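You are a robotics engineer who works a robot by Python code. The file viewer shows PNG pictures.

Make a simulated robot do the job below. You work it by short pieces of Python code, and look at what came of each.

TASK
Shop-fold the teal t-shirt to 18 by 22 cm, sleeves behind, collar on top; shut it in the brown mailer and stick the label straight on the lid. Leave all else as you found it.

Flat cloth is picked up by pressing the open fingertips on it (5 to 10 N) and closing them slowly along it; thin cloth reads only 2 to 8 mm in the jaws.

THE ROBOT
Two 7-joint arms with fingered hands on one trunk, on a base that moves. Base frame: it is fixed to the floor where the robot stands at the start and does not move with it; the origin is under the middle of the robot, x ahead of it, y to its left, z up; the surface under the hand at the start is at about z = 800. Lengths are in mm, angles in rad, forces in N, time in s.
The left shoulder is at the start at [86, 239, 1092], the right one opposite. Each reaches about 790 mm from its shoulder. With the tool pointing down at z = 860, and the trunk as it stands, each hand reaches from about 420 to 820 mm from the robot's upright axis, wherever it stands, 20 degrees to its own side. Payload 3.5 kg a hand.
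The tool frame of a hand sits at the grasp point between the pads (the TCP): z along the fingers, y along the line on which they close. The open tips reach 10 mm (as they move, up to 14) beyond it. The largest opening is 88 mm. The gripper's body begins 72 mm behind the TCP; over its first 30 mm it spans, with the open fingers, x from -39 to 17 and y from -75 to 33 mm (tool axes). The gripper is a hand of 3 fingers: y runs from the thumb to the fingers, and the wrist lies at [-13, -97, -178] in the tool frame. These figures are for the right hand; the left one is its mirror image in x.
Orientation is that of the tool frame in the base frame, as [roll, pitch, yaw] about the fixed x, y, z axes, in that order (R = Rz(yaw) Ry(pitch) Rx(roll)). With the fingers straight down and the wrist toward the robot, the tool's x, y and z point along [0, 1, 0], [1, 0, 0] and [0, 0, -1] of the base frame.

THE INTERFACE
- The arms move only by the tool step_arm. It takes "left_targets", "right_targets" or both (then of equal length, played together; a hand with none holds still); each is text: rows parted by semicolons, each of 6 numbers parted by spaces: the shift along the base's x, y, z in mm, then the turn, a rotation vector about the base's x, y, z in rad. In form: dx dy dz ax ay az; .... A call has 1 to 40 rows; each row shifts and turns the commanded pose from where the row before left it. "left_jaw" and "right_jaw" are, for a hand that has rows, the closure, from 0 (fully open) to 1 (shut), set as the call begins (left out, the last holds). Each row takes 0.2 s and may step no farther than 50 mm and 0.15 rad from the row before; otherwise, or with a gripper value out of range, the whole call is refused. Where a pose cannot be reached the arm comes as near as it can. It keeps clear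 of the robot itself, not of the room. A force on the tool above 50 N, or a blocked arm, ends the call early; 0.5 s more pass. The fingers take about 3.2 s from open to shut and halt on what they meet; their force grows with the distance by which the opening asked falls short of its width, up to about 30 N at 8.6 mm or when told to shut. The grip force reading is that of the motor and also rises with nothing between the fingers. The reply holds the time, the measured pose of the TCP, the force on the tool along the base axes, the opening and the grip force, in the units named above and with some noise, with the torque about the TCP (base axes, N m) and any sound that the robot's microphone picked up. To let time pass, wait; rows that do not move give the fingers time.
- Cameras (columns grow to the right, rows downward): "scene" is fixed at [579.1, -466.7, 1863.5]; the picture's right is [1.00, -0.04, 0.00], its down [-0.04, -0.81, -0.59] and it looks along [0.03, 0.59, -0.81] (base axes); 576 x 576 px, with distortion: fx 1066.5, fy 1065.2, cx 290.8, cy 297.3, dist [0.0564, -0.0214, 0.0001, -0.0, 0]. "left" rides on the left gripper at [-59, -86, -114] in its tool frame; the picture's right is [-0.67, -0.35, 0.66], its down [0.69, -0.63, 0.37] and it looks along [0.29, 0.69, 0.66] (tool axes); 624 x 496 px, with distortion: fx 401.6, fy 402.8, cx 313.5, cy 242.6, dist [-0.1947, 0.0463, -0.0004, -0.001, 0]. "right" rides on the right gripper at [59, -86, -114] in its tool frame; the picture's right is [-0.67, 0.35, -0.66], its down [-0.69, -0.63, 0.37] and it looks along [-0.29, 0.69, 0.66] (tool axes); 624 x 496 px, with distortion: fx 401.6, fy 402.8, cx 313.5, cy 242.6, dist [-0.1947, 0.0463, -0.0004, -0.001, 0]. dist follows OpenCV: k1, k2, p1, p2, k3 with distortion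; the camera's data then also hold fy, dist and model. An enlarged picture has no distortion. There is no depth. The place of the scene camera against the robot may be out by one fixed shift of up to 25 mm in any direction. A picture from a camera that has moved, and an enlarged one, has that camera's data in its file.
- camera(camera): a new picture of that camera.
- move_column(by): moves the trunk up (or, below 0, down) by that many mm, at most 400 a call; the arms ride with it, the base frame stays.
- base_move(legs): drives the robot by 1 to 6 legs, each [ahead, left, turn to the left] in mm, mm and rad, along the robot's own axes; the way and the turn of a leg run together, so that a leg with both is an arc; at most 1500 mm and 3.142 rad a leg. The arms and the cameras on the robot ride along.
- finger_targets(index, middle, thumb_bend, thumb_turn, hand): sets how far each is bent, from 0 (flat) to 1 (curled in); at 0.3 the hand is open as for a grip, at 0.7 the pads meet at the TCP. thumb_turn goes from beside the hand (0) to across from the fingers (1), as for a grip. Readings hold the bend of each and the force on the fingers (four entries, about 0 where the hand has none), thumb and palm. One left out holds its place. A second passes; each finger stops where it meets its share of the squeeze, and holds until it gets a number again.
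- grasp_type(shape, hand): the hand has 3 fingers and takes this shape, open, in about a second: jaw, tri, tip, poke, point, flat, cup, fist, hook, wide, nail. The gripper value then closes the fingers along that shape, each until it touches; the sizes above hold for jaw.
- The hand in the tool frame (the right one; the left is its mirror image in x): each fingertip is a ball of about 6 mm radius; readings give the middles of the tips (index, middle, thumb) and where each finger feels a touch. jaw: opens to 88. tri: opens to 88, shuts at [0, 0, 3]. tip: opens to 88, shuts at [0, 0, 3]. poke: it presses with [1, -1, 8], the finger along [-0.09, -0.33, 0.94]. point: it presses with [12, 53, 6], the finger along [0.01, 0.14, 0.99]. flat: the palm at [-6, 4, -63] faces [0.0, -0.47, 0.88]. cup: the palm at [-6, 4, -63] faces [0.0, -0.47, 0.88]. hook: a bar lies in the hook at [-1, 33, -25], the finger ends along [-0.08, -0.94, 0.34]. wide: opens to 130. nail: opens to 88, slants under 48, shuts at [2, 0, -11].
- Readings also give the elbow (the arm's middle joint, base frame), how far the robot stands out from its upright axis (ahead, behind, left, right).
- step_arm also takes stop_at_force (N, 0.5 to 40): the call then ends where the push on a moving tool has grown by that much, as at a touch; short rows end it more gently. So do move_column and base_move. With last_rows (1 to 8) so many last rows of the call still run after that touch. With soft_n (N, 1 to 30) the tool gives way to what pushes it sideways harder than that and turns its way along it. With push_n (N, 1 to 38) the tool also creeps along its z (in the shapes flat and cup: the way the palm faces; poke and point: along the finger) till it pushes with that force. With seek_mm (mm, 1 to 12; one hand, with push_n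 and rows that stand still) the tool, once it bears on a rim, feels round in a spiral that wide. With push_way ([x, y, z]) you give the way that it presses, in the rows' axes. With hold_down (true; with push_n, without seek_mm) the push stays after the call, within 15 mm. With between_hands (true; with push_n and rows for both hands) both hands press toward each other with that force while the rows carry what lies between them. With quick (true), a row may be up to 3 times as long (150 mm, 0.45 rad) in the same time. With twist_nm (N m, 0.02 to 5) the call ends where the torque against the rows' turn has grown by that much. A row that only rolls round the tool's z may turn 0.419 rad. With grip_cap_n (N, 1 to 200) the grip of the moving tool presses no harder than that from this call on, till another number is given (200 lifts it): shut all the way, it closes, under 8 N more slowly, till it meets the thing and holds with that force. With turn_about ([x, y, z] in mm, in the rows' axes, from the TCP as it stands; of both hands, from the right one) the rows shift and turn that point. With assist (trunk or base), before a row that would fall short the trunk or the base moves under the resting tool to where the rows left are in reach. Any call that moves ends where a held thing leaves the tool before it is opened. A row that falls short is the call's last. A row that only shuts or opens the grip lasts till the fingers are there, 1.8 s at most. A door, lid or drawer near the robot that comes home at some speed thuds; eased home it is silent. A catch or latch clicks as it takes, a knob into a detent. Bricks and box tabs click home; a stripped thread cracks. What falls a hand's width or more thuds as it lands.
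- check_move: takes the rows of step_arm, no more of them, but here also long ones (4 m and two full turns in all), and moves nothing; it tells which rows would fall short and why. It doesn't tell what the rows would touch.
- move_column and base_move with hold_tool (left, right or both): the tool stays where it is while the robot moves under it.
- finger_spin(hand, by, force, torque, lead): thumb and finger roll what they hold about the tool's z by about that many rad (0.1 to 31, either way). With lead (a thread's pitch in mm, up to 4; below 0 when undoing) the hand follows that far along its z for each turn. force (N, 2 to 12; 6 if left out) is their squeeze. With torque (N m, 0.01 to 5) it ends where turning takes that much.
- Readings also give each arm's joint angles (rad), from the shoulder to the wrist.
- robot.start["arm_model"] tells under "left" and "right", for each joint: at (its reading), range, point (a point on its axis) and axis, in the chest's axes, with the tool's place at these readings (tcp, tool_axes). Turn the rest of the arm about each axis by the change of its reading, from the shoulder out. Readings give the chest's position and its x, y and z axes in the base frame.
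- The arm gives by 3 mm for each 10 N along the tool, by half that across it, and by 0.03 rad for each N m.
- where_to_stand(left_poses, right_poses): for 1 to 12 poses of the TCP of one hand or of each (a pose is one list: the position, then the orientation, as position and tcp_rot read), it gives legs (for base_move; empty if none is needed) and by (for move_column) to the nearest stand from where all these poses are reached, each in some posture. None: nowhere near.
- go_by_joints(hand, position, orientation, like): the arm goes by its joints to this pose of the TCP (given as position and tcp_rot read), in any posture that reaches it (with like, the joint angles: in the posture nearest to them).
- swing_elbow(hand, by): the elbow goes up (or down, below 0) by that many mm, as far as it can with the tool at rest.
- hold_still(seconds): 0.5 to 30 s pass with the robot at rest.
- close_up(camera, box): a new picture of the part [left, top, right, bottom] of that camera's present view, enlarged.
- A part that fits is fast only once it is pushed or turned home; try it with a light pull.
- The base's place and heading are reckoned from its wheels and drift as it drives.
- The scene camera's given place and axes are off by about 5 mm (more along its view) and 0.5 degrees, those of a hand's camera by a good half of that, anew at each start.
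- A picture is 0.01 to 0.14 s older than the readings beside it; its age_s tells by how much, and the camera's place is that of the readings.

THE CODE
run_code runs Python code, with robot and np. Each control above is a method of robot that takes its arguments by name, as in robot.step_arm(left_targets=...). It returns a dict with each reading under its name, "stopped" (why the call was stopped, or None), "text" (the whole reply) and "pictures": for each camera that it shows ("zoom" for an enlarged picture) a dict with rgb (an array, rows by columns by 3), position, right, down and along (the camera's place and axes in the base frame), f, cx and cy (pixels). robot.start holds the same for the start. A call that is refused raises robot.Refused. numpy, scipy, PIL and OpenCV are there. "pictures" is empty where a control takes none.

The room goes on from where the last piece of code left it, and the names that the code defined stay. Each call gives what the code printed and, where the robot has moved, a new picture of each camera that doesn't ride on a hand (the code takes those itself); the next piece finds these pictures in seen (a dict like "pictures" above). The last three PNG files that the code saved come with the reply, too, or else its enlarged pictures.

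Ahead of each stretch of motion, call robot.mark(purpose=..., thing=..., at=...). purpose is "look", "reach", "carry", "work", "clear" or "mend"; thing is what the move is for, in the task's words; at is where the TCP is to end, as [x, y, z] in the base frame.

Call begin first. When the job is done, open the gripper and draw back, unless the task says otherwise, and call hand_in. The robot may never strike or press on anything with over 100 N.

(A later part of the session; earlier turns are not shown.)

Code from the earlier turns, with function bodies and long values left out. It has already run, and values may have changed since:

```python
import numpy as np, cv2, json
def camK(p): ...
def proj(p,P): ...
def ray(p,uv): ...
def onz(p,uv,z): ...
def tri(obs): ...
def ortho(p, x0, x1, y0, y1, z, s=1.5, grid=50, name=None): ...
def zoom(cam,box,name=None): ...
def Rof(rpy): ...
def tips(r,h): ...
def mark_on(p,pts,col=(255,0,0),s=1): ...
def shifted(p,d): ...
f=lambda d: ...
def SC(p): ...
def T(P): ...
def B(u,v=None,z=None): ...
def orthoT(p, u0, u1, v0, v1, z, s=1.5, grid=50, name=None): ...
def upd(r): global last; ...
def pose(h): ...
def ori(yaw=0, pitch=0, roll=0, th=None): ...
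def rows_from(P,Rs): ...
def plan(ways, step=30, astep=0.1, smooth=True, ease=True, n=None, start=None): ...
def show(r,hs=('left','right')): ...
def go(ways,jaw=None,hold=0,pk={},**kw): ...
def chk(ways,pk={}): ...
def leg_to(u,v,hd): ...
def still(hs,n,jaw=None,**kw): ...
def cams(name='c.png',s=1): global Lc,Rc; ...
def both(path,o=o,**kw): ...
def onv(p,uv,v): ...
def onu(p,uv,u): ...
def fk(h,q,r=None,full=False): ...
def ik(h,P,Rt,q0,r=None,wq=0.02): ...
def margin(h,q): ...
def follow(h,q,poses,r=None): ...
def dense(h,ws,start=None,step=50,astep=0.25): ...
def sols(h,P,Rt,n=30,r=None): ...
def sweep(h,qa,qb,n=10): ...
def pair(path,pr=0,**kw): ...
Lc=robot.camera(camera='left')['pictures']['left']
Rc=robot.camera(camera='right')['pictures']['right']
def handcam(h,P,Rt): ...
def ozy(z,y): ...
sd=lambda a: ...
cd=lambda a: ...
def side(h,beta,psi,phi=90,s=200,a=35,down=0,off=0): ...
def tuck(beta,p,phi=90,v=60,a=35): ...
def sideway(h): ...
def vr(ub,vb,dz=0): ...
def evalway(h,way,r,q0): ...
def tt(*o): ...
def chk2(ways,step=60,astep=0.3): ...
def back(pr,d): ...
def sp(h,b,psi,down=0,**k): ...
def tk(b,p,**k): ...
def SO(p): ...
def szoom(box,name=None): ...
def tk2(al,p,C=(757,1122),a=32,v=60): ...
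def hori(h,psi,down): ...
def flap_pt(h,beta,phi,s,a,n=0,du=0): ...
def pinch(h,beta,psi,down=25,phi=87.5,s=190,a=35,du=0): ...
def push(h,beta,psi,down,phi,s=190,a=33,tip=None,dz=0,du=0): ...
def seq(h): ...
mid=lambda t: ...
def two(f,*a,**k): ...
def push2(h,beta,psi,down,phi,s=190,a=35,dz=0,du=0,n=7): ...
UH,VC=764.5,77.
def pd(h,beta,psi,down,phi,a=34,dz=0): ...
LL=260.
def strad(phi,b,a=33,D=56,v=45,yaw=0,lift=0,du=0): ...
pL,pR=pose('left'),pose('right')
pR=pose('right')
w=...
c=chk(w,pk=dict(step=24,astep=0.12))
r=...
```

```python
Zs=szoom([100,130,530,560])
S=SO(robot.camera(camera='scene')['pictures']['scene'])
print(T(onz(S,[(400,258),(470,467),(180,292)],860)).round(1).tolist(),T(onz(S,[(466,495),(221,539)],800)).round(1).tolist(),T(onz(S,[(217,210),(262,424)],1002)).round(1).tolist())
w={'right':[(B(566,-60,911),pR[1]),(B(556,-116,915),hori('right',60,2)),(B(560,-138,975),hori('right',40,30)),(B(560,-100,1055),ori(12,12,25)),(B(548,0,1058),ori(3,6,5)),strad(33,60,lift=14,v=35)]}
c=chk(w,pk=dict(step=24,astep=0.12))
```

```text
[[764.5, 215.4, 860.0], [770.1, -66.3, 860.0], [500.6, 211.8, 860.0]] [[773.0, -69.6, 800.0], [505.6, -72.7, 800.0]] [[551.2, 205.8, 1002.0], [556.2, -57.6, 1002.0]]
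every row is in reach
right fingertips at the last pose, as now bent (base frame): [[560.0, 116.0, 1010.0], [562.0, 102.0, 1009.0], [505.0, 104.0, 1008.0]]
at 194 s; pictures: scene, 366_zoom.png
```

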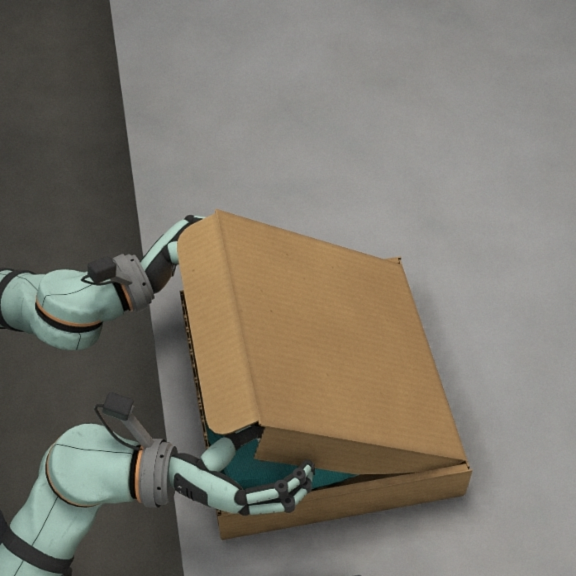

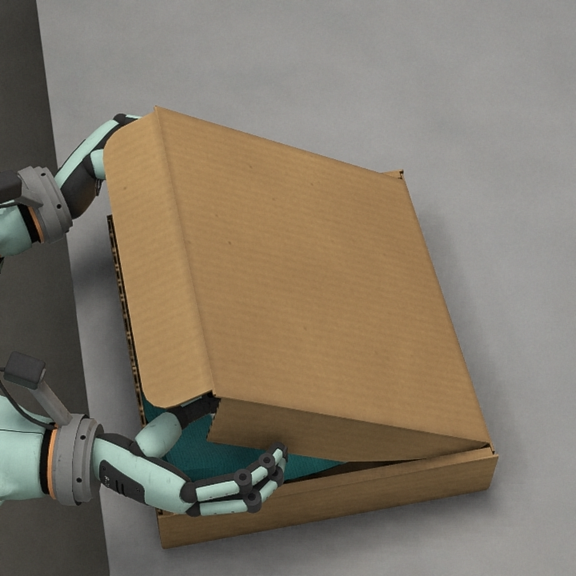

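```python
UH,VC=767.,70.
w['right'][-1]=strad(33.5,60,lift=18,v=35)
r=go(w,pk=dict(step=22,astep=0.12))
print(r['right_fingertips'],T(tips(r,'right')).round(1))
Zs=szoom([100,130,530,560],'a.png'); cams()
```

```text
t 199.9 stopped None
right uvz [ 545.6   35.1 1017.8] ypr [-0.   1.8  0.1] F [ 0.5 -0.1  1.9] w 44.2 gf 0.0 ff [0.1, 0.0, 0.0, 0.1, 0.0, 0.0] elbow [ 413. -258. 1137.]
[[5.8, 27.6, 3.5], [-8.9, 27.7, 4.6], [0.1, -29.0, 3.3]] [[ 573.3   40.9 1015.2]
 [ 573.5   26.2 1014.1]
 [ 516.7   35.2 1013.6]]
at 200 s; pictures: scene, a.png, c.png
```

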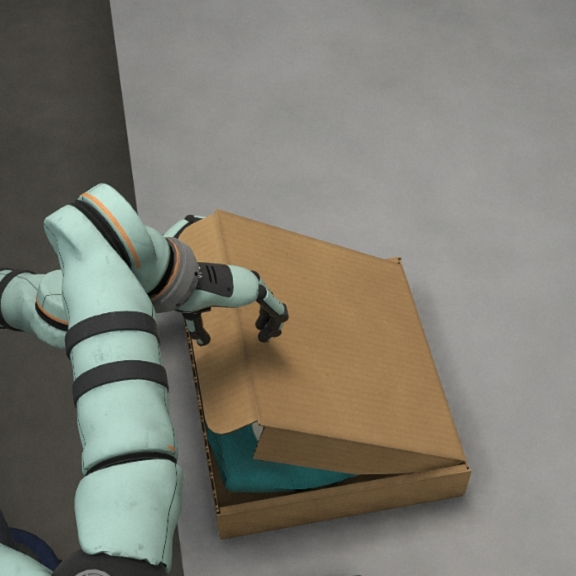

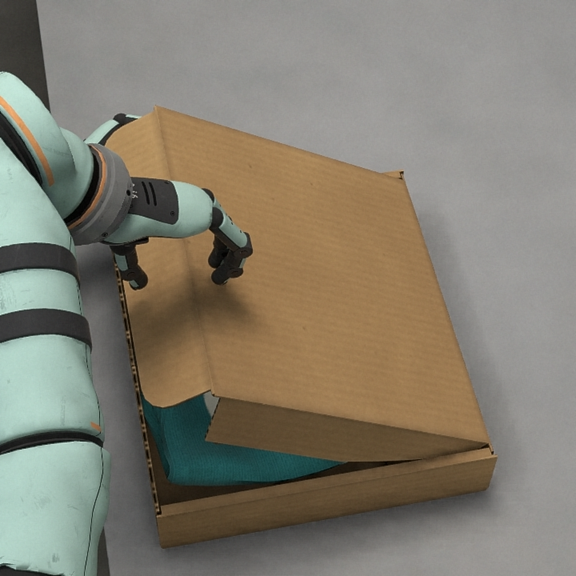

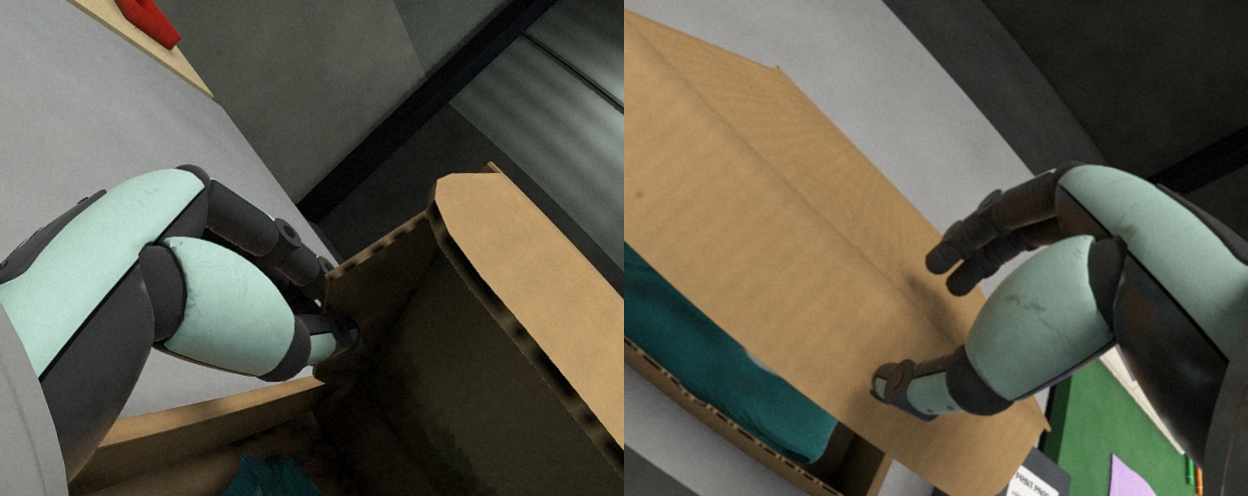

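```python
print('corner R',tt((Rc,(423,431)),(Zs,(213,391))),'corner L',tt((Lc,(488,163)),(Zs,(156,107))))
print('hinge L',tt((Rc,(154,66)),(Zs,(402,172))))
print('front wall',T(onz(Rc,[(10,353),(120,432),(200,485)],860)).round(1).tolist(), 'right wall',T(onz(Rc,[(255,460),(268,460),(243,494)],860)).round(1).tolist())
print('crease',T(onz(Rc,[(5,20),(150,172),(320,335)],1003)).round(1).tolist())
print('tuck edge',onu(Rc,[(0,241),(130,358),(300,482)],507).round(1).tolist(),onu(Zs,[(140,385),(113,200)],507).round(1).tolist())
```

```text
corner R (array([ 552.3,  -59. , 1008.8]), [1.3, 1.3]) corner L (array([ 550.6,  199. , 1008.4]), [1.3, 1.3])
hinge L (array([762.5, 209.6, 866.8]), [0.1, 0.1])
front wall [[503.7, 110.9, 860.0], [506.4, 30.6, 860.0], [506.6, -34.6, 860.0]] right wall [[542.4, -65.3, 860.0], [548.0, -75.7, 860.0], [516.7, -67.9, 860.0]]
crease [[560.0, 194.2, 1003.0], [558.1, 112.6, 1003.0], [557.4, 15.1, 1003.0]]
tuck edge [[507.0, 131.5, 982.8], [507.0, 71.3, 980.7], [507.0, -20.0, 979.4]] [[507.0, 47.8, 848.6], [507.0, 171.3, 935.9]]
at 200 s; pictures: none, as the robot has not moved
```

```python
UH,LL=766.,259.
def strad(phi,b,a=33,D=56,v=58,yaw=0,lift=0,du=0):
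    ex=np.array([cd(phi),0,-sd(phi)]); ey=np.array([sd(phi),0,cd(phi)])
    C=np.array([UH+du,v,861.5])-LL*ex
    Tm=np.array([-a*cd(b)-7.5*sd(b),-a*sd(b)+7.5*cd(b)]); dy=7.5-Tm[1]; dx=np.sqrt(D*D-dy*dy)
    M=Tm+np.array([dx,dy])/2; p=np.degrees(np.arctan2(dy,dx))-phi
    Rt=ori(yaw,p); return B(C+M[0]*ex+M[1]*ey)-Rt.apply([0,-0.5,3.5])+[0,0,lift],Rt
print(T(strad(34.2,66)[0]))
r=go({'right':[strad(34.2,66,lift=9,v=55),strad(34.2,66)]},pk=dict(step=9,ease=False))
robot.mark(purpose='reach',thing='brown mailer',at=list(B(741,85,895)))
r=still(('left',),6,jaw=0.5)
pL=pose('left'); oB=ori(-45,0)
w={'left':[(B(566,211,910),pL[1]),(B(556,268,915),hori('left',60,2)),(B(575,295,975),hori('left',38,32)),(B(660,240,1020),ori(-25,5,-18)),(B(728,120,975),oB),(B(741,85,925),oB),(B(741,85,902),oB)]}
c=chk(w,pk=dict(step=24,astep=0.12))
Zs=szoom([100,130,530,560],'a.png')
```

```text
[ 547.97820436   58.         1001.52175821]
t 201.2 stopped None
right uvz [ 548.6   57.7 1002.1] ypr [-0.   3.9 -0.1] F [0.1 1.8 1.8] w 44.2 gf 0.0 ff [0.0, 0.1, 0.0, 0.1, 0.4, 0.1] elbow [ 420. -237. 1125.]
t 203.8 stopped None
left uvz [582.2 205.4 934.5] ypr [ 69.8   0.1 -94.1] F [-0.4  1.9  0.4] w 43.0 gf 0.1 ff [0.0, 0.0, 0.1, 0.0, 0.1, 0.0] elbow [184. 353. 797.]
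every row is in reach
left fingertips at the last pose, as now bent (base frame): [[742.0, 164.0, 899.0], [751.0, 174.0, 899.0], [701.0, 201.0, 900.0]]
at 204 s; pictures: scene, a.png
```

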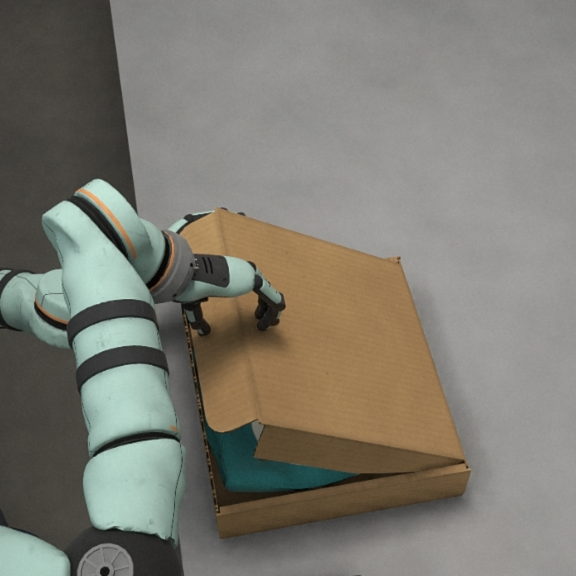

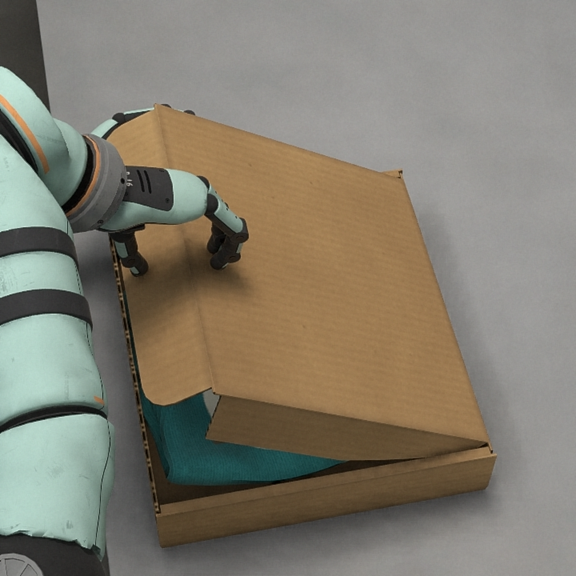

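```python
ws=w['left']
r=go({'left':ws[:3]},pk=dict(step=22,astep=0.12))
r=go({'left':ws[3:]},pk=dict(step=26,astep=0.12),jaw={'left':0.9})
r=still(('left',),9,push_n=11,hold_down=True)
print(T(tips(r,'left')).round(1),T(tips(r,'right')).round(1),r['right_finger forces'])
Zs=szoom([100,130,530,560],'a.png'); cams()
```

```text
t 206.7 stopped None
left uvz [574.9 295.5 974.4] ypr [ 37.9   0.  -57.9] F [-1.2 -2.3 -0.3] w 43.2 gf 0.1 ff [0.1, 0.1, 0.1, 0.0, 0.0, 0.0] elbow [221. 547. 934.]
t 212.0 stopped None
left uvz [741.8  84.2 902.3] ypr [-45.1  -0.1   0.1] F [ 1.4 -1.3  1.4] w 8.4 gf 0.0 ff [0.0, 0.1, 0.0, 0.0, 0.0, 0.0] elbow [ 427.  297. 1049.]
t 214.3 stopped None
left uvz [742.4  84.2 894.9] ypr [-45.1  -0.1   0.2] F [ 5.  -3.  11.9] w 9.2 gf 0.1 ff [0.1, 0.1, 0.0, 0.0, 11.3, 0.1] elbow [ 425.  295. 1047.]
[[746.1  73.8 891.1]
 [755.8  82.9 891.3]
 [737.   91.6 893.8]] [[ 576.1   63.8 1000.1]
 [ 576.3   49.1  999.1]
 [ 519.3   58.7  997.7]] [0.0, 0.0, 0.0, 0.1, 0.2, 0.0]
at 214 s; pictures: scene, a.png, c.png
```

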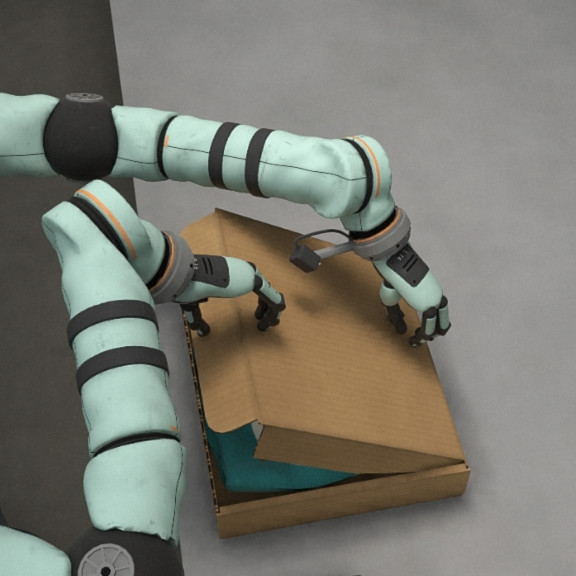

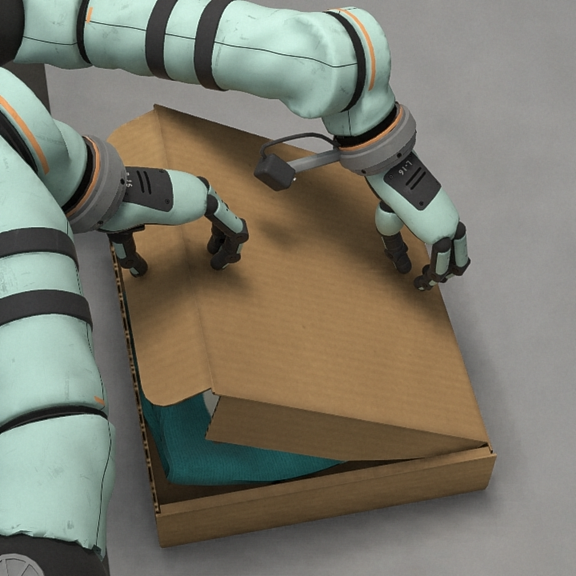

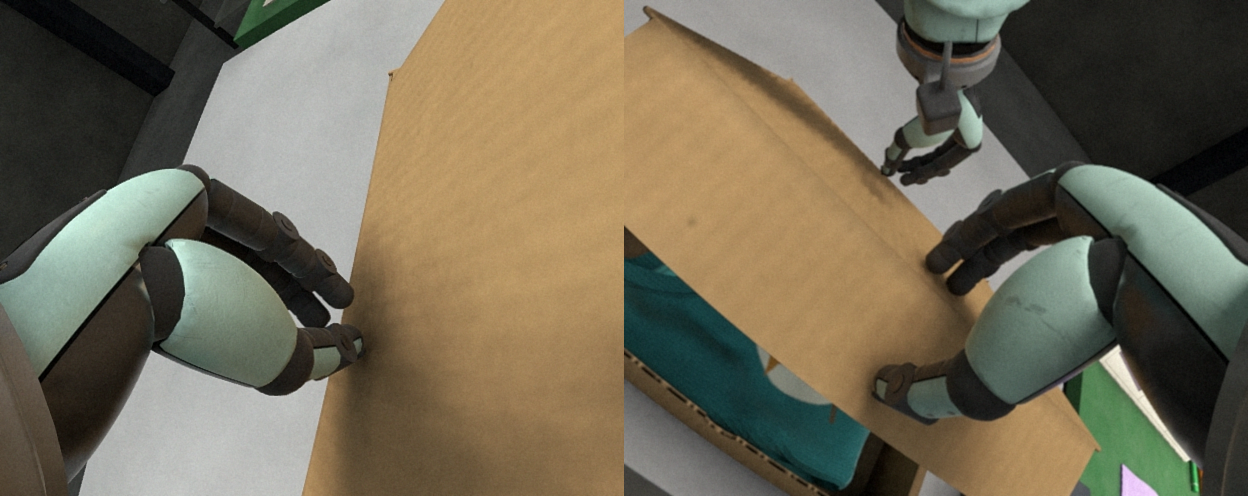

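```python
robot.mark(purpose='work',thing='brown mailer lid',at=list(strad(9,106,a=30)[0]))
w={'right':[strad(31,76,a=32.5),strad(26,90,a=32,du=1),strad(20,101,a=31,du=2),strad(15,107,a=30.5,du=2.5)]}
c=chk(w,pk=dict(step=9,astep=0.07))
if 'every row' in c['text']:
    r=go(w,pk=dict(step=9,astep=0.07)); show(r,('left',))
    print(T(tips(r,'right')).round(1))
    Zs=szoom([100,230,400,560],'a.png'); cams()
```

```text
every row is in reach
right fingertips at the last pose, as now bent (base frame): [[548.0, 138.0, 926.0], [550.0, 124.0, 925.0], [499.0, 126.0, 899.0]]
t 217.3 stopped None
right uvz [532.7  58.4 915.5] ypr [ 0.4 28.6 -0.1] F [-1.5  1.1  3.1] w 43.8 gf 0.2 ff [0.1, 0.1, 0.0, 0.1, 4.9, 0.0] elbow [ 415. -237. 1047.]
t 217.3 stopped None
left uvz [741.   84.6 882. ] ypr [-45.1  -0.1   0.2] F [2.8 1.6 9.4] w 9.6 gf 0.1 ff [0.0, 0.0, 0.1, 0.0, 7.2, 0.1] elbow [ 424.  293. 1040.]
[[558.6  64.4 925.6]
 [559.3  49.7 924.8]
 [508.2  59.  899.6]]
at 217 s; pictures: scene, a.png, c.png
```

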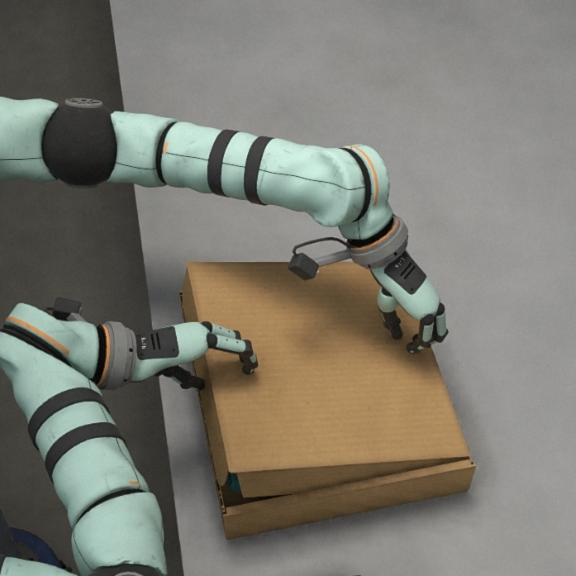

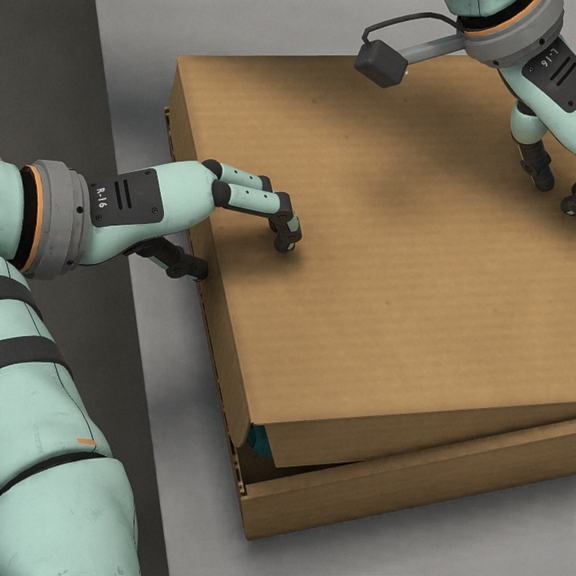

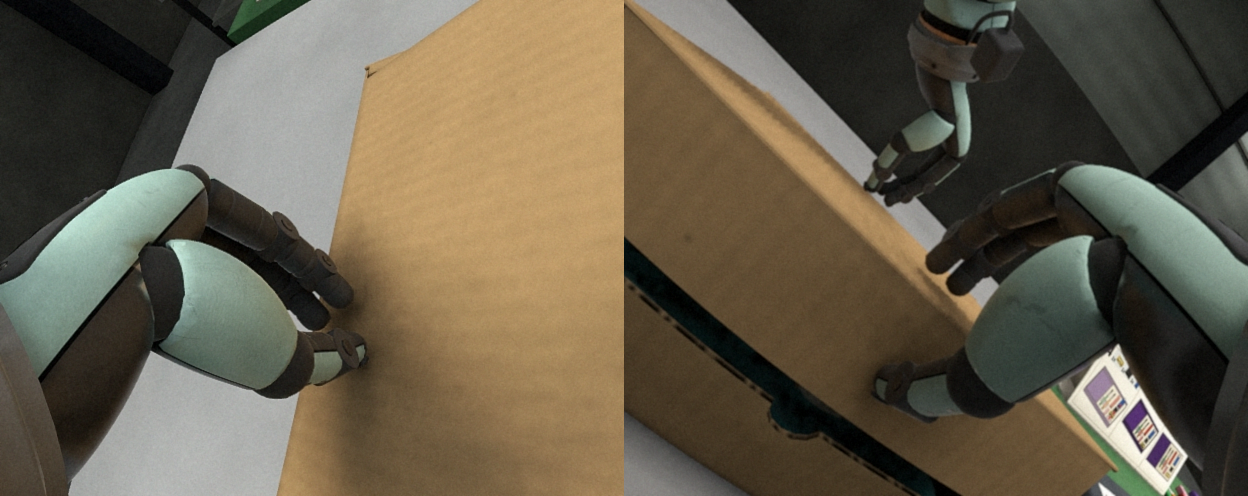

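```python
Za=szoom([170,420,270,540],'a.png'); Zb=szoom([150,250,250,360],'b.png')
S=SO(robot.camera(camera='scene')['pictures']['scene'])
print(T(onz(S,[(475,463),(225,512),(181,293)],860)).round(1).tolist())
print('wall top',T(onz(Rc,[(20,292),(120,373),(215,447),(270,484)],860)).round(1).tolist())
for z in (872,876,880): print(z,T(onz(Rc,[(5,242),(100,321),(200,398),(320,484)],z)).round(1).tolist())
print('corner',tt((Rc,(491,470)),(Zs,(250,424))))
```

```text
[[776.5, -62.8, 860.0], [513.1, -71.2, 860.0], [501.6, 210.2, 860.0]]
wall top [[508.4, 137.9, 860.0], [509.9, 93.7, 860.0], [508.5, 47.3, 860.0], [508.3, 17.3, 860.0]]
872 [[508.4, 151.4, 872.0], [511.0, 111.4, 872.0], [512.6, 66.1, 872.0], [512.1, -0.5, 872.0]]
876 [[504.3, 150.0, 876.0], [506.8, 111.6, 876.0], [508.2, 68.1, 876.0], [507.8, 4.1, 876.0]]
880 [[500.1, 148.6, 880.0], [502.5, 111.8, 880.0], [503.9, 70.1, 880.0], [503.5, 8.8, 880.0]]
corner (array([520.9, -62.4, 926.7]), [0.0, 0.0])
at 217 s; pictures: a.png, b.png
```

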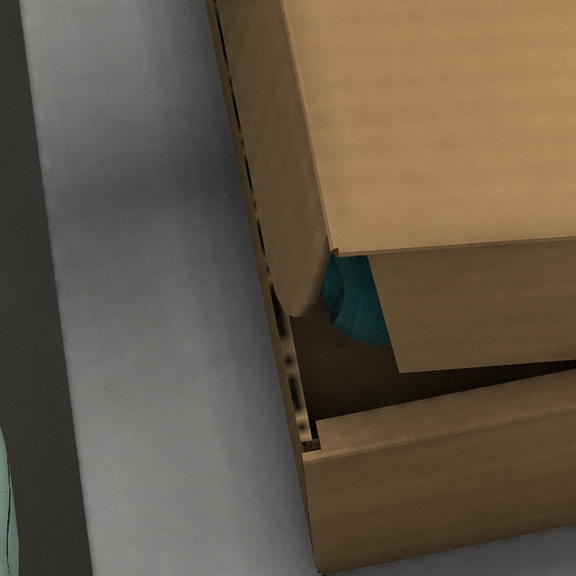

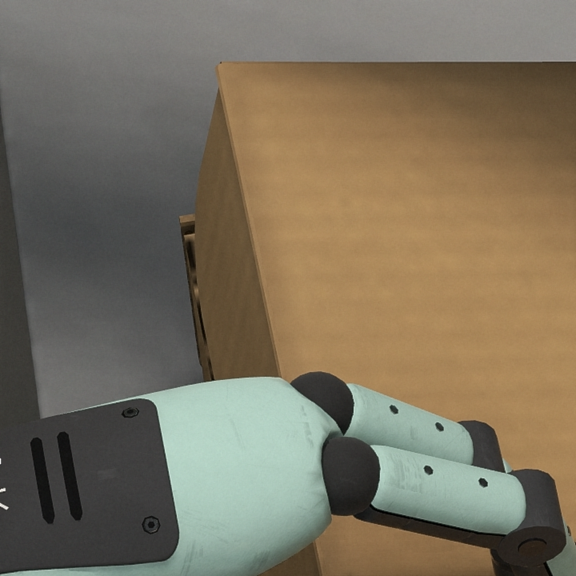

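```python
import inspect
cams()
print(pose('left'),pose('right'))
```

```text
(array([723. , 183.1, 882. ]), Rotation.from_matrix(array([[ 6.07407414e-01,  7.94390284e-01,  5.57040412e-04],
                            [ 7.94384815e-01, -6.07405581e-01,  3.35055211e-03],
                            [ 2.99999550e-03, -1.59264575e-03, -9.99994232e-01]]))) (array([520.1, 129.3, 915.5]), Rotation.from_matrix(array([[-0.13974451,  0.86903074,  0.47461252],
                            [ 0.99018557,  0.12361361,  0.06520893],
                            [-0.002     ,  0.47906706, -0.87777603]])))
at 217 s; pictures: c.png
```

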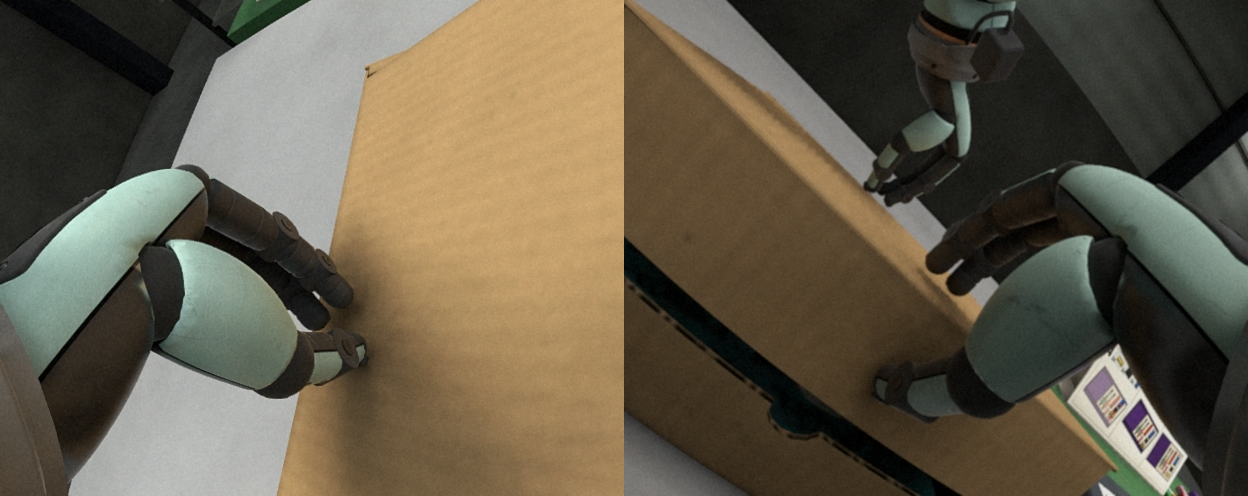

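```python
S=robot.camera(camera='scene')
from PIL import Image
Image.fromarray(S['pictures']['scene']['rgb']).resize((1152,1152)).save('s.png')
```

```text
at 217 s; pictures: s.png
```

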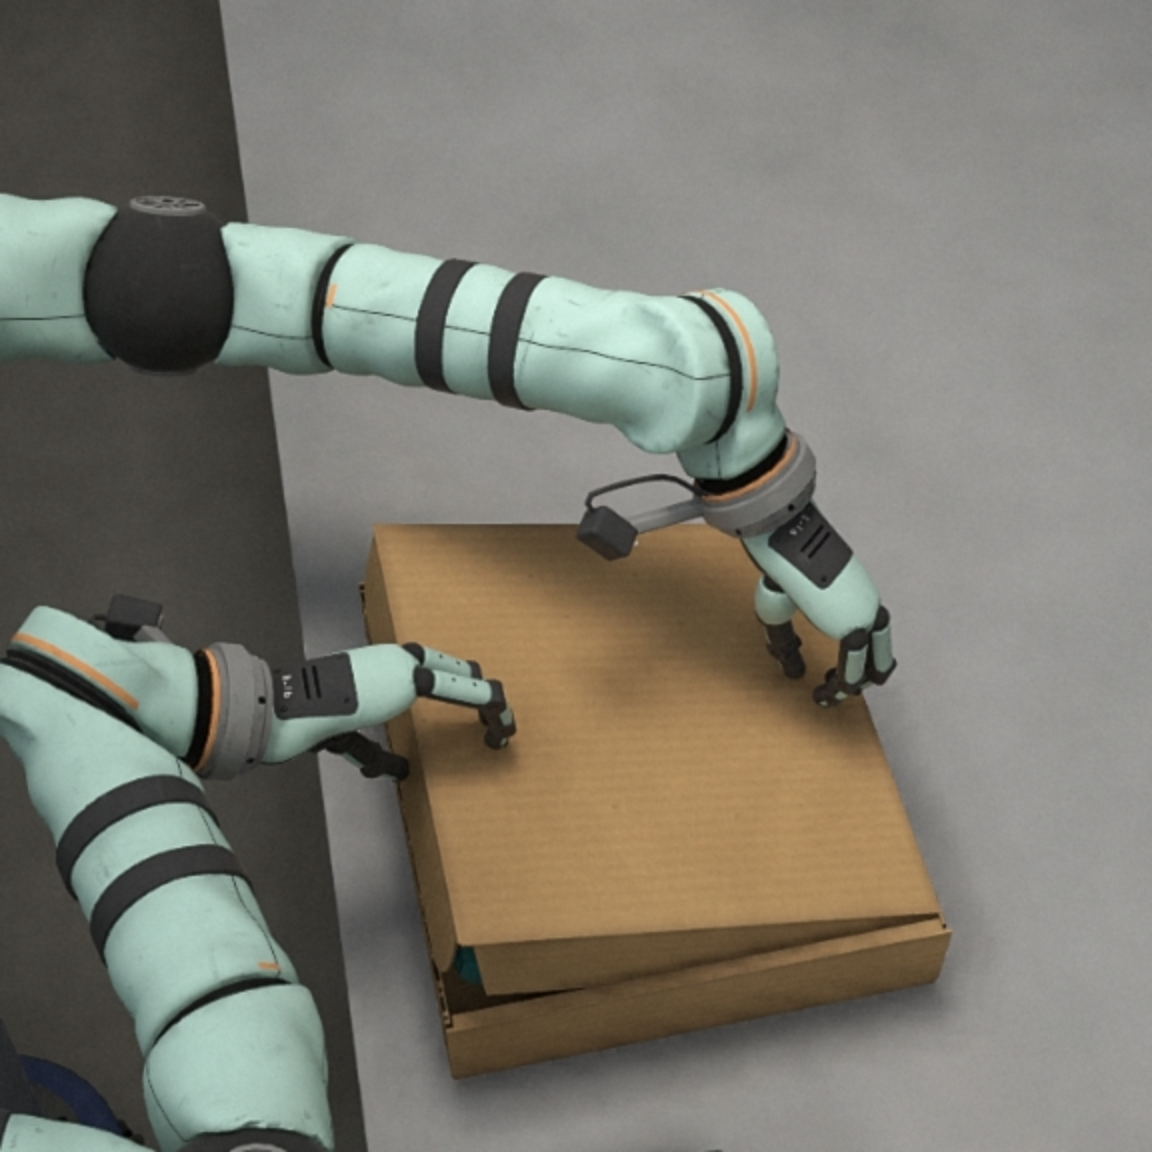

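```python
robot.mark(purpose='work',thing='tuck flap of the brown mailer',at=list(strad(14,110,a=30.5,du=7)[0]))
r=still(('left',),4,push_n=12,hold_down=True)
w=strad(14.5,109,a=30.5,du=6.5)
print(T(w[0]),T(pose('right')[0]))
r=go({'right':[w]},pk=dict(n=3),hold=2)
show(r); print(tips(r,'right'),tips(r,'left'))
cams()
p1=szoom([170,250,290,370],'z1.png'); p2=szoom([180,430,300,550],'z2.png')
```

```text
t 218.4 stopped None
left uvz [741.3  85.2 881.8] ypr [-45.2  -0.2   0.2] F [ 4.1  2.7 11. ] w 9.6 gf 0.0 ff [0.0, 0.0, 0.0, 0.0, 9.6, 0.0] elbow [ 424.  293. 1041.]
[539.79857736  58.         912.3651272 ] [532.82047565  58.33541575 915.1       ]
t 219.5 stopped None
right uvz [538.7  58.1 912.6] ypr [-0.3 29.5  0.1] F [-3.6  0.2  1.3] w 44.8 gf 0.1 ff [0.0, 0.0, 0.1, 0.0, 6.3, 0.1] elbow [ 415. -237. 1045.]
t 219.5 stopped None
left uvz [741.5  85.6 881.5] ypr [-45.2  -0.1   0.2] F [ 3.7  3.2 12.2] w 9.0 gf 0.0 ff [0.0, 0.0, 0.0, 0.0, 10.6, 0.0] elbow [ 424.  292. 1041.]
right uvz [538.7  58.1 912.6] ypr [-0.3 29.5  0.1] F [-3.6  0.2  1.3] w 44.8 gf 0.1 ff [0.0, 0.0, 0.1, 0.0, 6.3, 0.1] elbow [ 415. -237. 1045.]
[[550.87998728 138.87304938 923.14902864]
 [553.41146633 124.38090358 922.2113059 ]
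 [501.95072439 126.47083137 895.37039977]] [[728.37160471 174.39490484 877.66999548]
 [736.78839459 184.69977758 877.90925721]
 [714.63717062 190.98527525 879.41783122]]
at 220 s; pictures: scene, c.png, z1.png, z2.png
```

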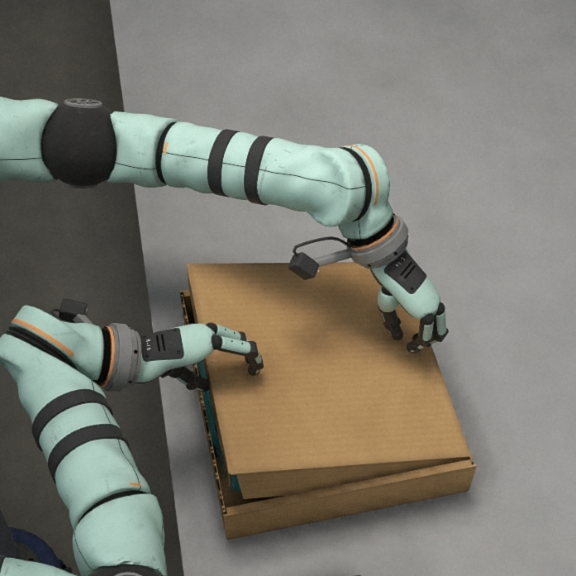

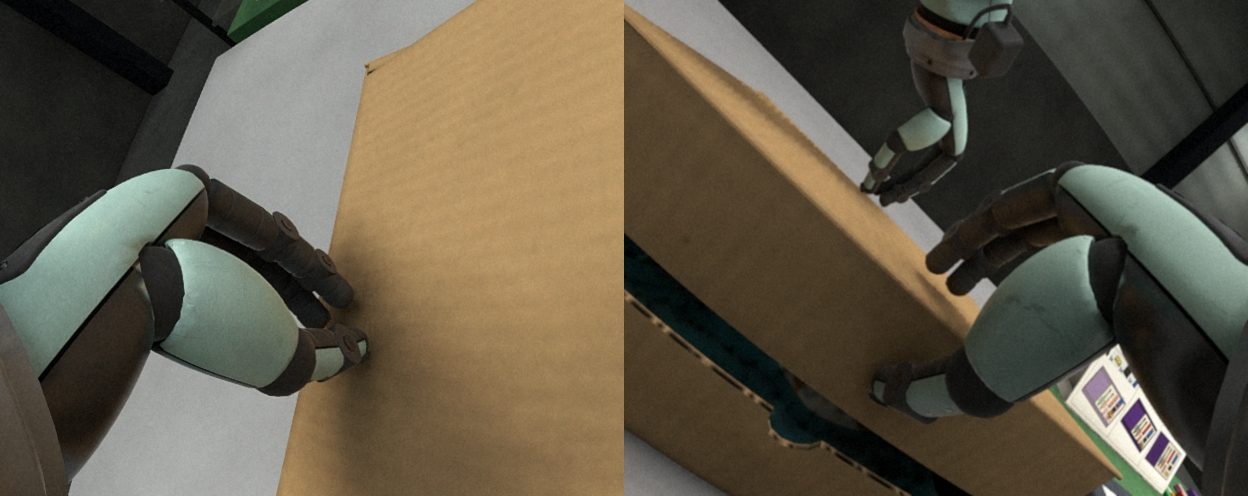

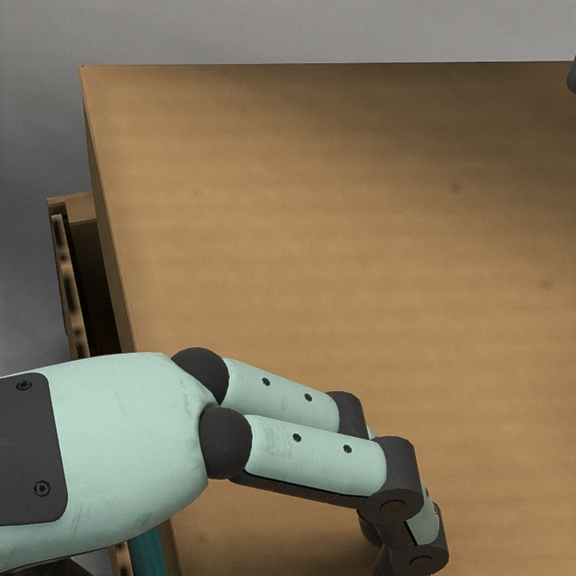

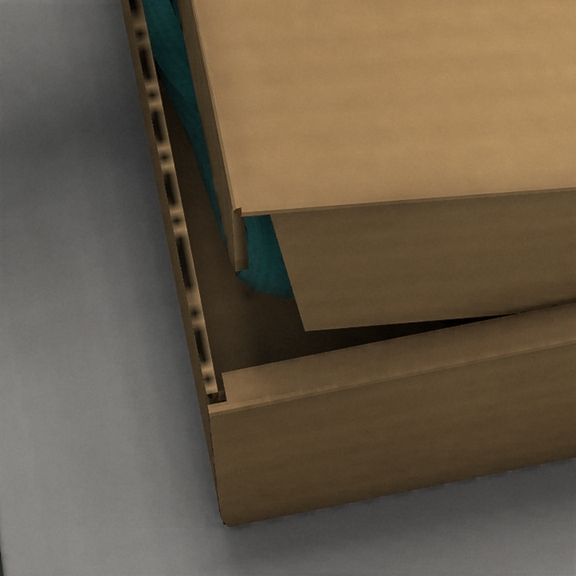

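```python
ws=[strad(12,108,a=30.5,du=6.5),strad(9.2,106,a=30,du=6.5)]
print([T(w[0]) for w in ws])
robot.mark(purpose='work',thing='lid of the brown mailer',at=list(ws[-1][0]))
r=go({'right':ws},pk=dict(n=7),hold=1,stop_at_force=12)
show(r); print(T(tips(r,'right')),T(tips(r,'left')))
cams()
p1=szoom([170,250,290,370],'z1.png'); p2=szoom([180,430,300,550],'z2.png')
```

```text
[array([537.23765925,  58.        , 902.26101052]), array([534.57439083,  58.        , 891.10828523])]
t 221.6 stopped None
right uvz [535.1  58.2 890.9] ypr [-0.  33.9  0.2] F [-1.6  1.1  2.3] w 43.2 gf 0.1 ff [0.0, 0.0, 0.1, 0.0, 4.9, 0.0] elbow [ 411. -233. 1027.]
t 221.6 stopped None
left uvz [741.5  84.8 878. ] ypr [-45.2  -0.1   0.2] F [ 5.7  1.6 10.1] w 9.6 gf 0.0 ff [0.1, 0.1, 0.0, 0.1, 9.2, 0.1] elbow [ 424.  293. 1038.]
right uvz [535.1  58.2 890.9] ypr [-0.  33.9  0.2] F [-1.6  1.1  2.3] w 43.2 gf 0.1 ff [0.0, 0.0, 0.1, 0.0, 4.9, 0.0] elbow [ 411. -233. 1027.]
[[559.97741467  64.03302961 903.40422701]
 [560.70052199  49.33695469 902.50284042]
 [513.47408807  58.03958343 873.09895984]] [[745.16244085  74.42450276 874.16999548]
 [754.8840488   83.50872494 874.40925721]
 [733.34491348  91.29226782 876.11281522]]
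at 222 s; pictures: scene, c.png, z1.png, z2.png
```

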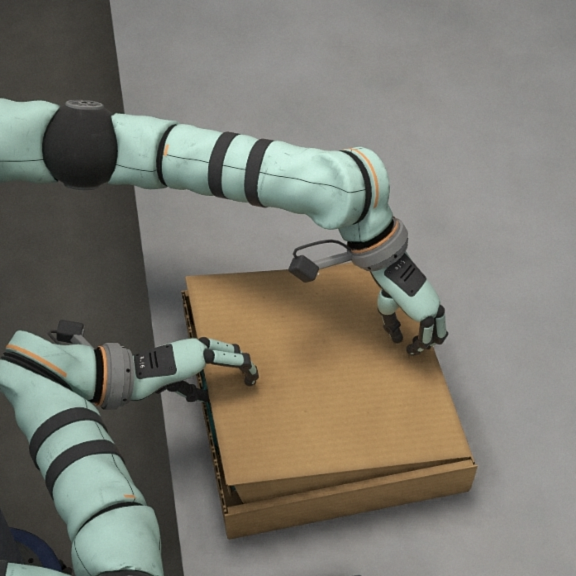

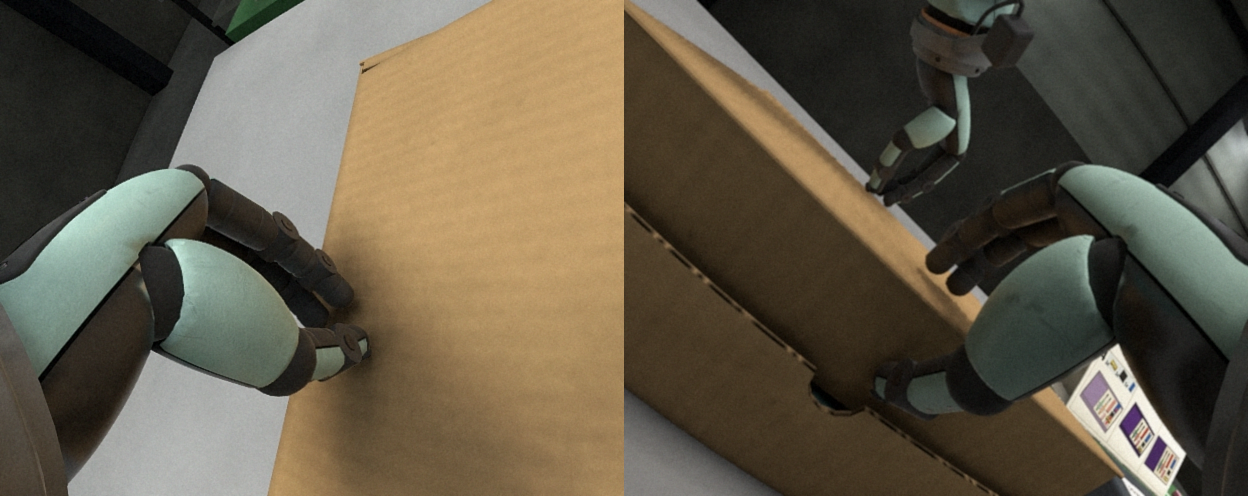

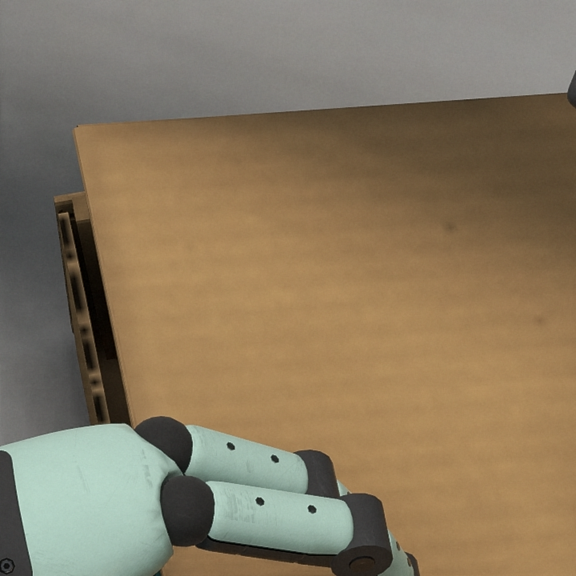

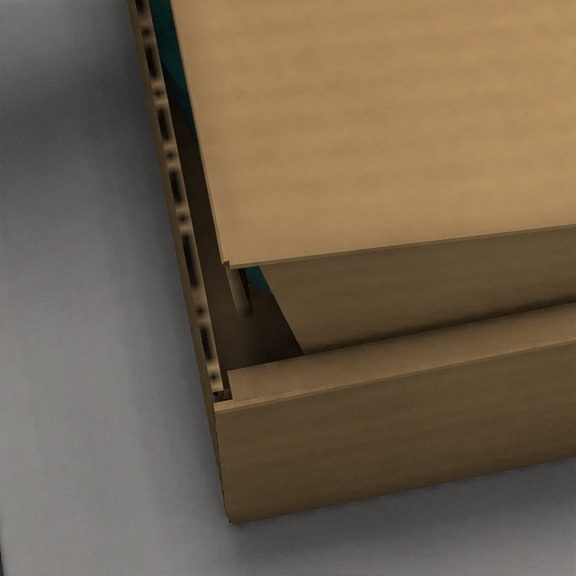

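```python
ws=[(B(522,58,888.5),ori(0,33)),(B(513,58,883),ori(0,32)),(B(510,58,872),ori(0,31)),(B(509,58,855),ori(0,30))]
robot.mark(purpose='work',thing='lid of the brown mailer',at=list(ws[-1][0]))
r=go({'right':ws},pk=dict(n=14),hold=1,stop_at_force=14)
show(r); print(T(tips(r,'right')),T(tips(r,'left')))
cams()
p1=szoom([170,250,290,370],'z1.png'); p2=szoom([180,430,300,550],'z2.png')
```

```text
t 225.3 stopped None
right uvz [511.   57.6 856.3] ypr [-0.3 30.5  0. ] F [1.2 2.8 4.6] w 44.0 gf 0.1 ff [0.1, 2.0, 0.0, 0.1, 0.0, 0.0] elbow [ 396. -234.  985.]
t 225.3 stopped None
left uvz [741.4  84.1 870.4] ypr [-45.1   0.1   0.1] F [ 2.  -2.3 10.5] w 10.0 gf 0.0 ff [2.4, 1.4, 0.0, 0.0, 7.0, 0.0] elbow [ 423.  292. 1034.]
right uvz [511.   57.6 856.3] ypr [-0.3 30.5  0. ] F [1.2 2.8 4.6] w 44.0 gf 0.1 ff [0.1, 2.0, 0.0, 0.1, 0.0, 0.0] elbow [ 396. -234.  985.]
[[536.61613614  63.31595927 867.2991861 ]
 [536.30234861  47.91737965 868.08993462]
 [487.12246788  58.27259806 840.3486516 ]] [[745.16123177  73.79698397 868.50673271]
 [755.43537587  84.03196954 867.43573629]
 [736.77035746  88.44885281 869.48956925]]
at 225 s; pictures: scene, c.png, z1.png, z2.png
```

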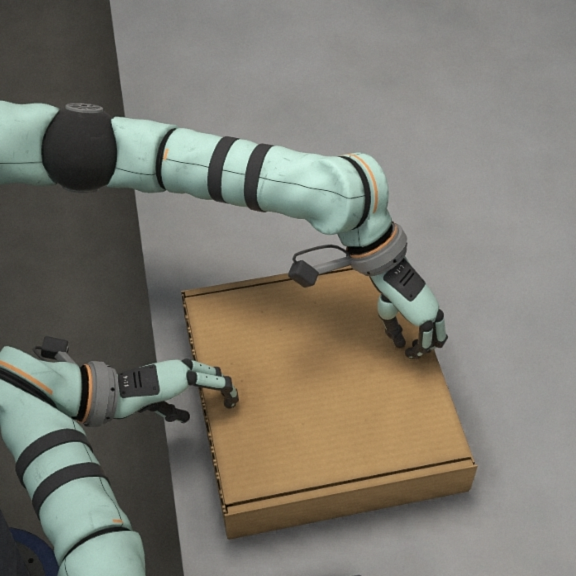

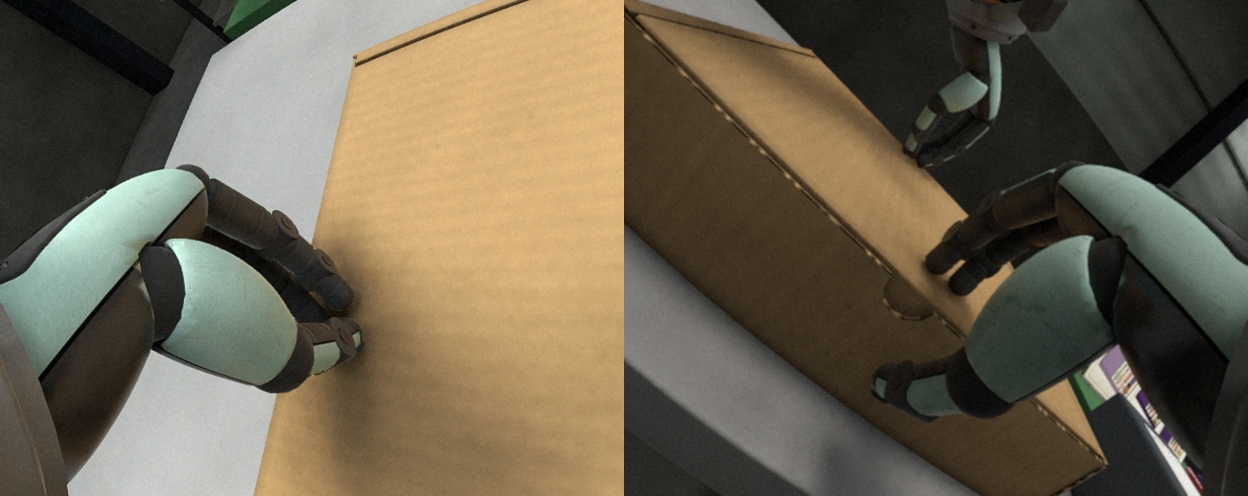

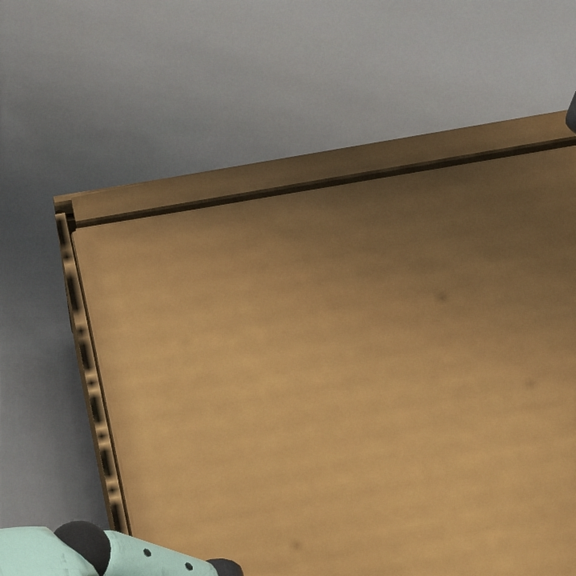

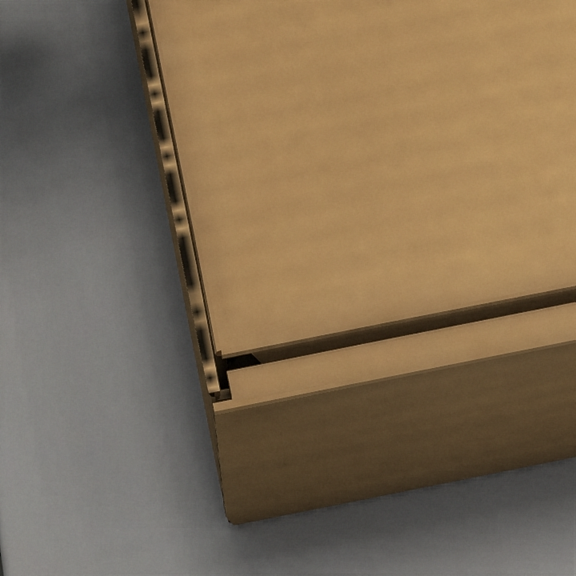

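```python
P,R=pose('right')
robot.mark(purpose='work',thing='lid of the brown mailer',at=list(P+[0,0,-5]))
r=go({'right':[(P+[0,0,-5],R)]},pk=dict(n=4,ease=False),hold=2,stop_at_force=9)
show(r); print(T(tips(r,'right')),T(tips(r,'left'))); print(r['text'][:600])
cams()
p1=szoom([170,250,290,370],'z1.png'); p2=szoom([180,430,300,550],'z2.png')
```

```text
t 227.0 stopped None
right uvz [510.5  56.8 852.3] ypr [-0.4 30.7  0. ] F [2.  1.3 7.2] w 44.4 gf 0.0 ff [0.5, 4.1, 0.1, 0.0, 0.1, 0.0] elbow [ 395. -234.  982.]
t 227.0 stopped None
left uvz [741.4  84.2 871.4] ypr [-45.1  -0.    0.1] F [ 1.6 -2.7 13.6] w 8.8 gf 0.1 ff [0.0, 1.3, 0.1, 0.0, 10.3, 0.0] elbow [ 424.  291. 1036.]
right uvz [510.5  56.8 852.3] ypr [-0.4 30.7  0. ] F [2.  1.3 7.2] w 44.4 gf 0.0 ff [0.5, 4.1, 0.1, 0.0, 0.1, 0.0] elbow [ 395. -234.  982.]
[[536.07732723  62.42672723 863.37579972]
 [536.59750279  48.02261695 864.67619372]
 [486.65474323  57.48178073 836.27698618]] [[745.66515968  71.56803361 867.38332019]
 [755.37163665  82.51014392 867.81288595]
 [731.56256389  94.07824182 868.00566919]]
clock: 227.0
left_position: [723.4, 182.8, 871.4]
left_tcp_rot: [3.142, -0.002, 0.918]
left_contact_force: [2.0, -2.5, 13.6]
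left_mean force: [3.55, -4.0, 12.58]
left_still pressing with: 12
left_ft_torque: [0.37, 0.34, -0.04]
left_grip_width: 8.8
left_grip_force: 0.1
left_shape: jaw
left_bend: [0.64, 0.65, 0.66, 1.0]
left_finger forces: [0.0, 1.3, 0.1, 0.0, 10.3, 0.0]
left_fingertips: [[-5.9, 12.0, 4.0], [8.7, 11.1, 3.6], [0.0, -13.9, 3.4]]
left_touch: [-, [6.4, 9.6, 10.1], [-3.1, -16.9, 10.6]]
left_joint angles: [1.494, 0.314, -0.717, 0.695, 1.48, -1.241, 0.072]
left_elbow: [381.0, 345.0, 10
at 227 s; pictures: scene, c.png, z1.png, z2.png
```

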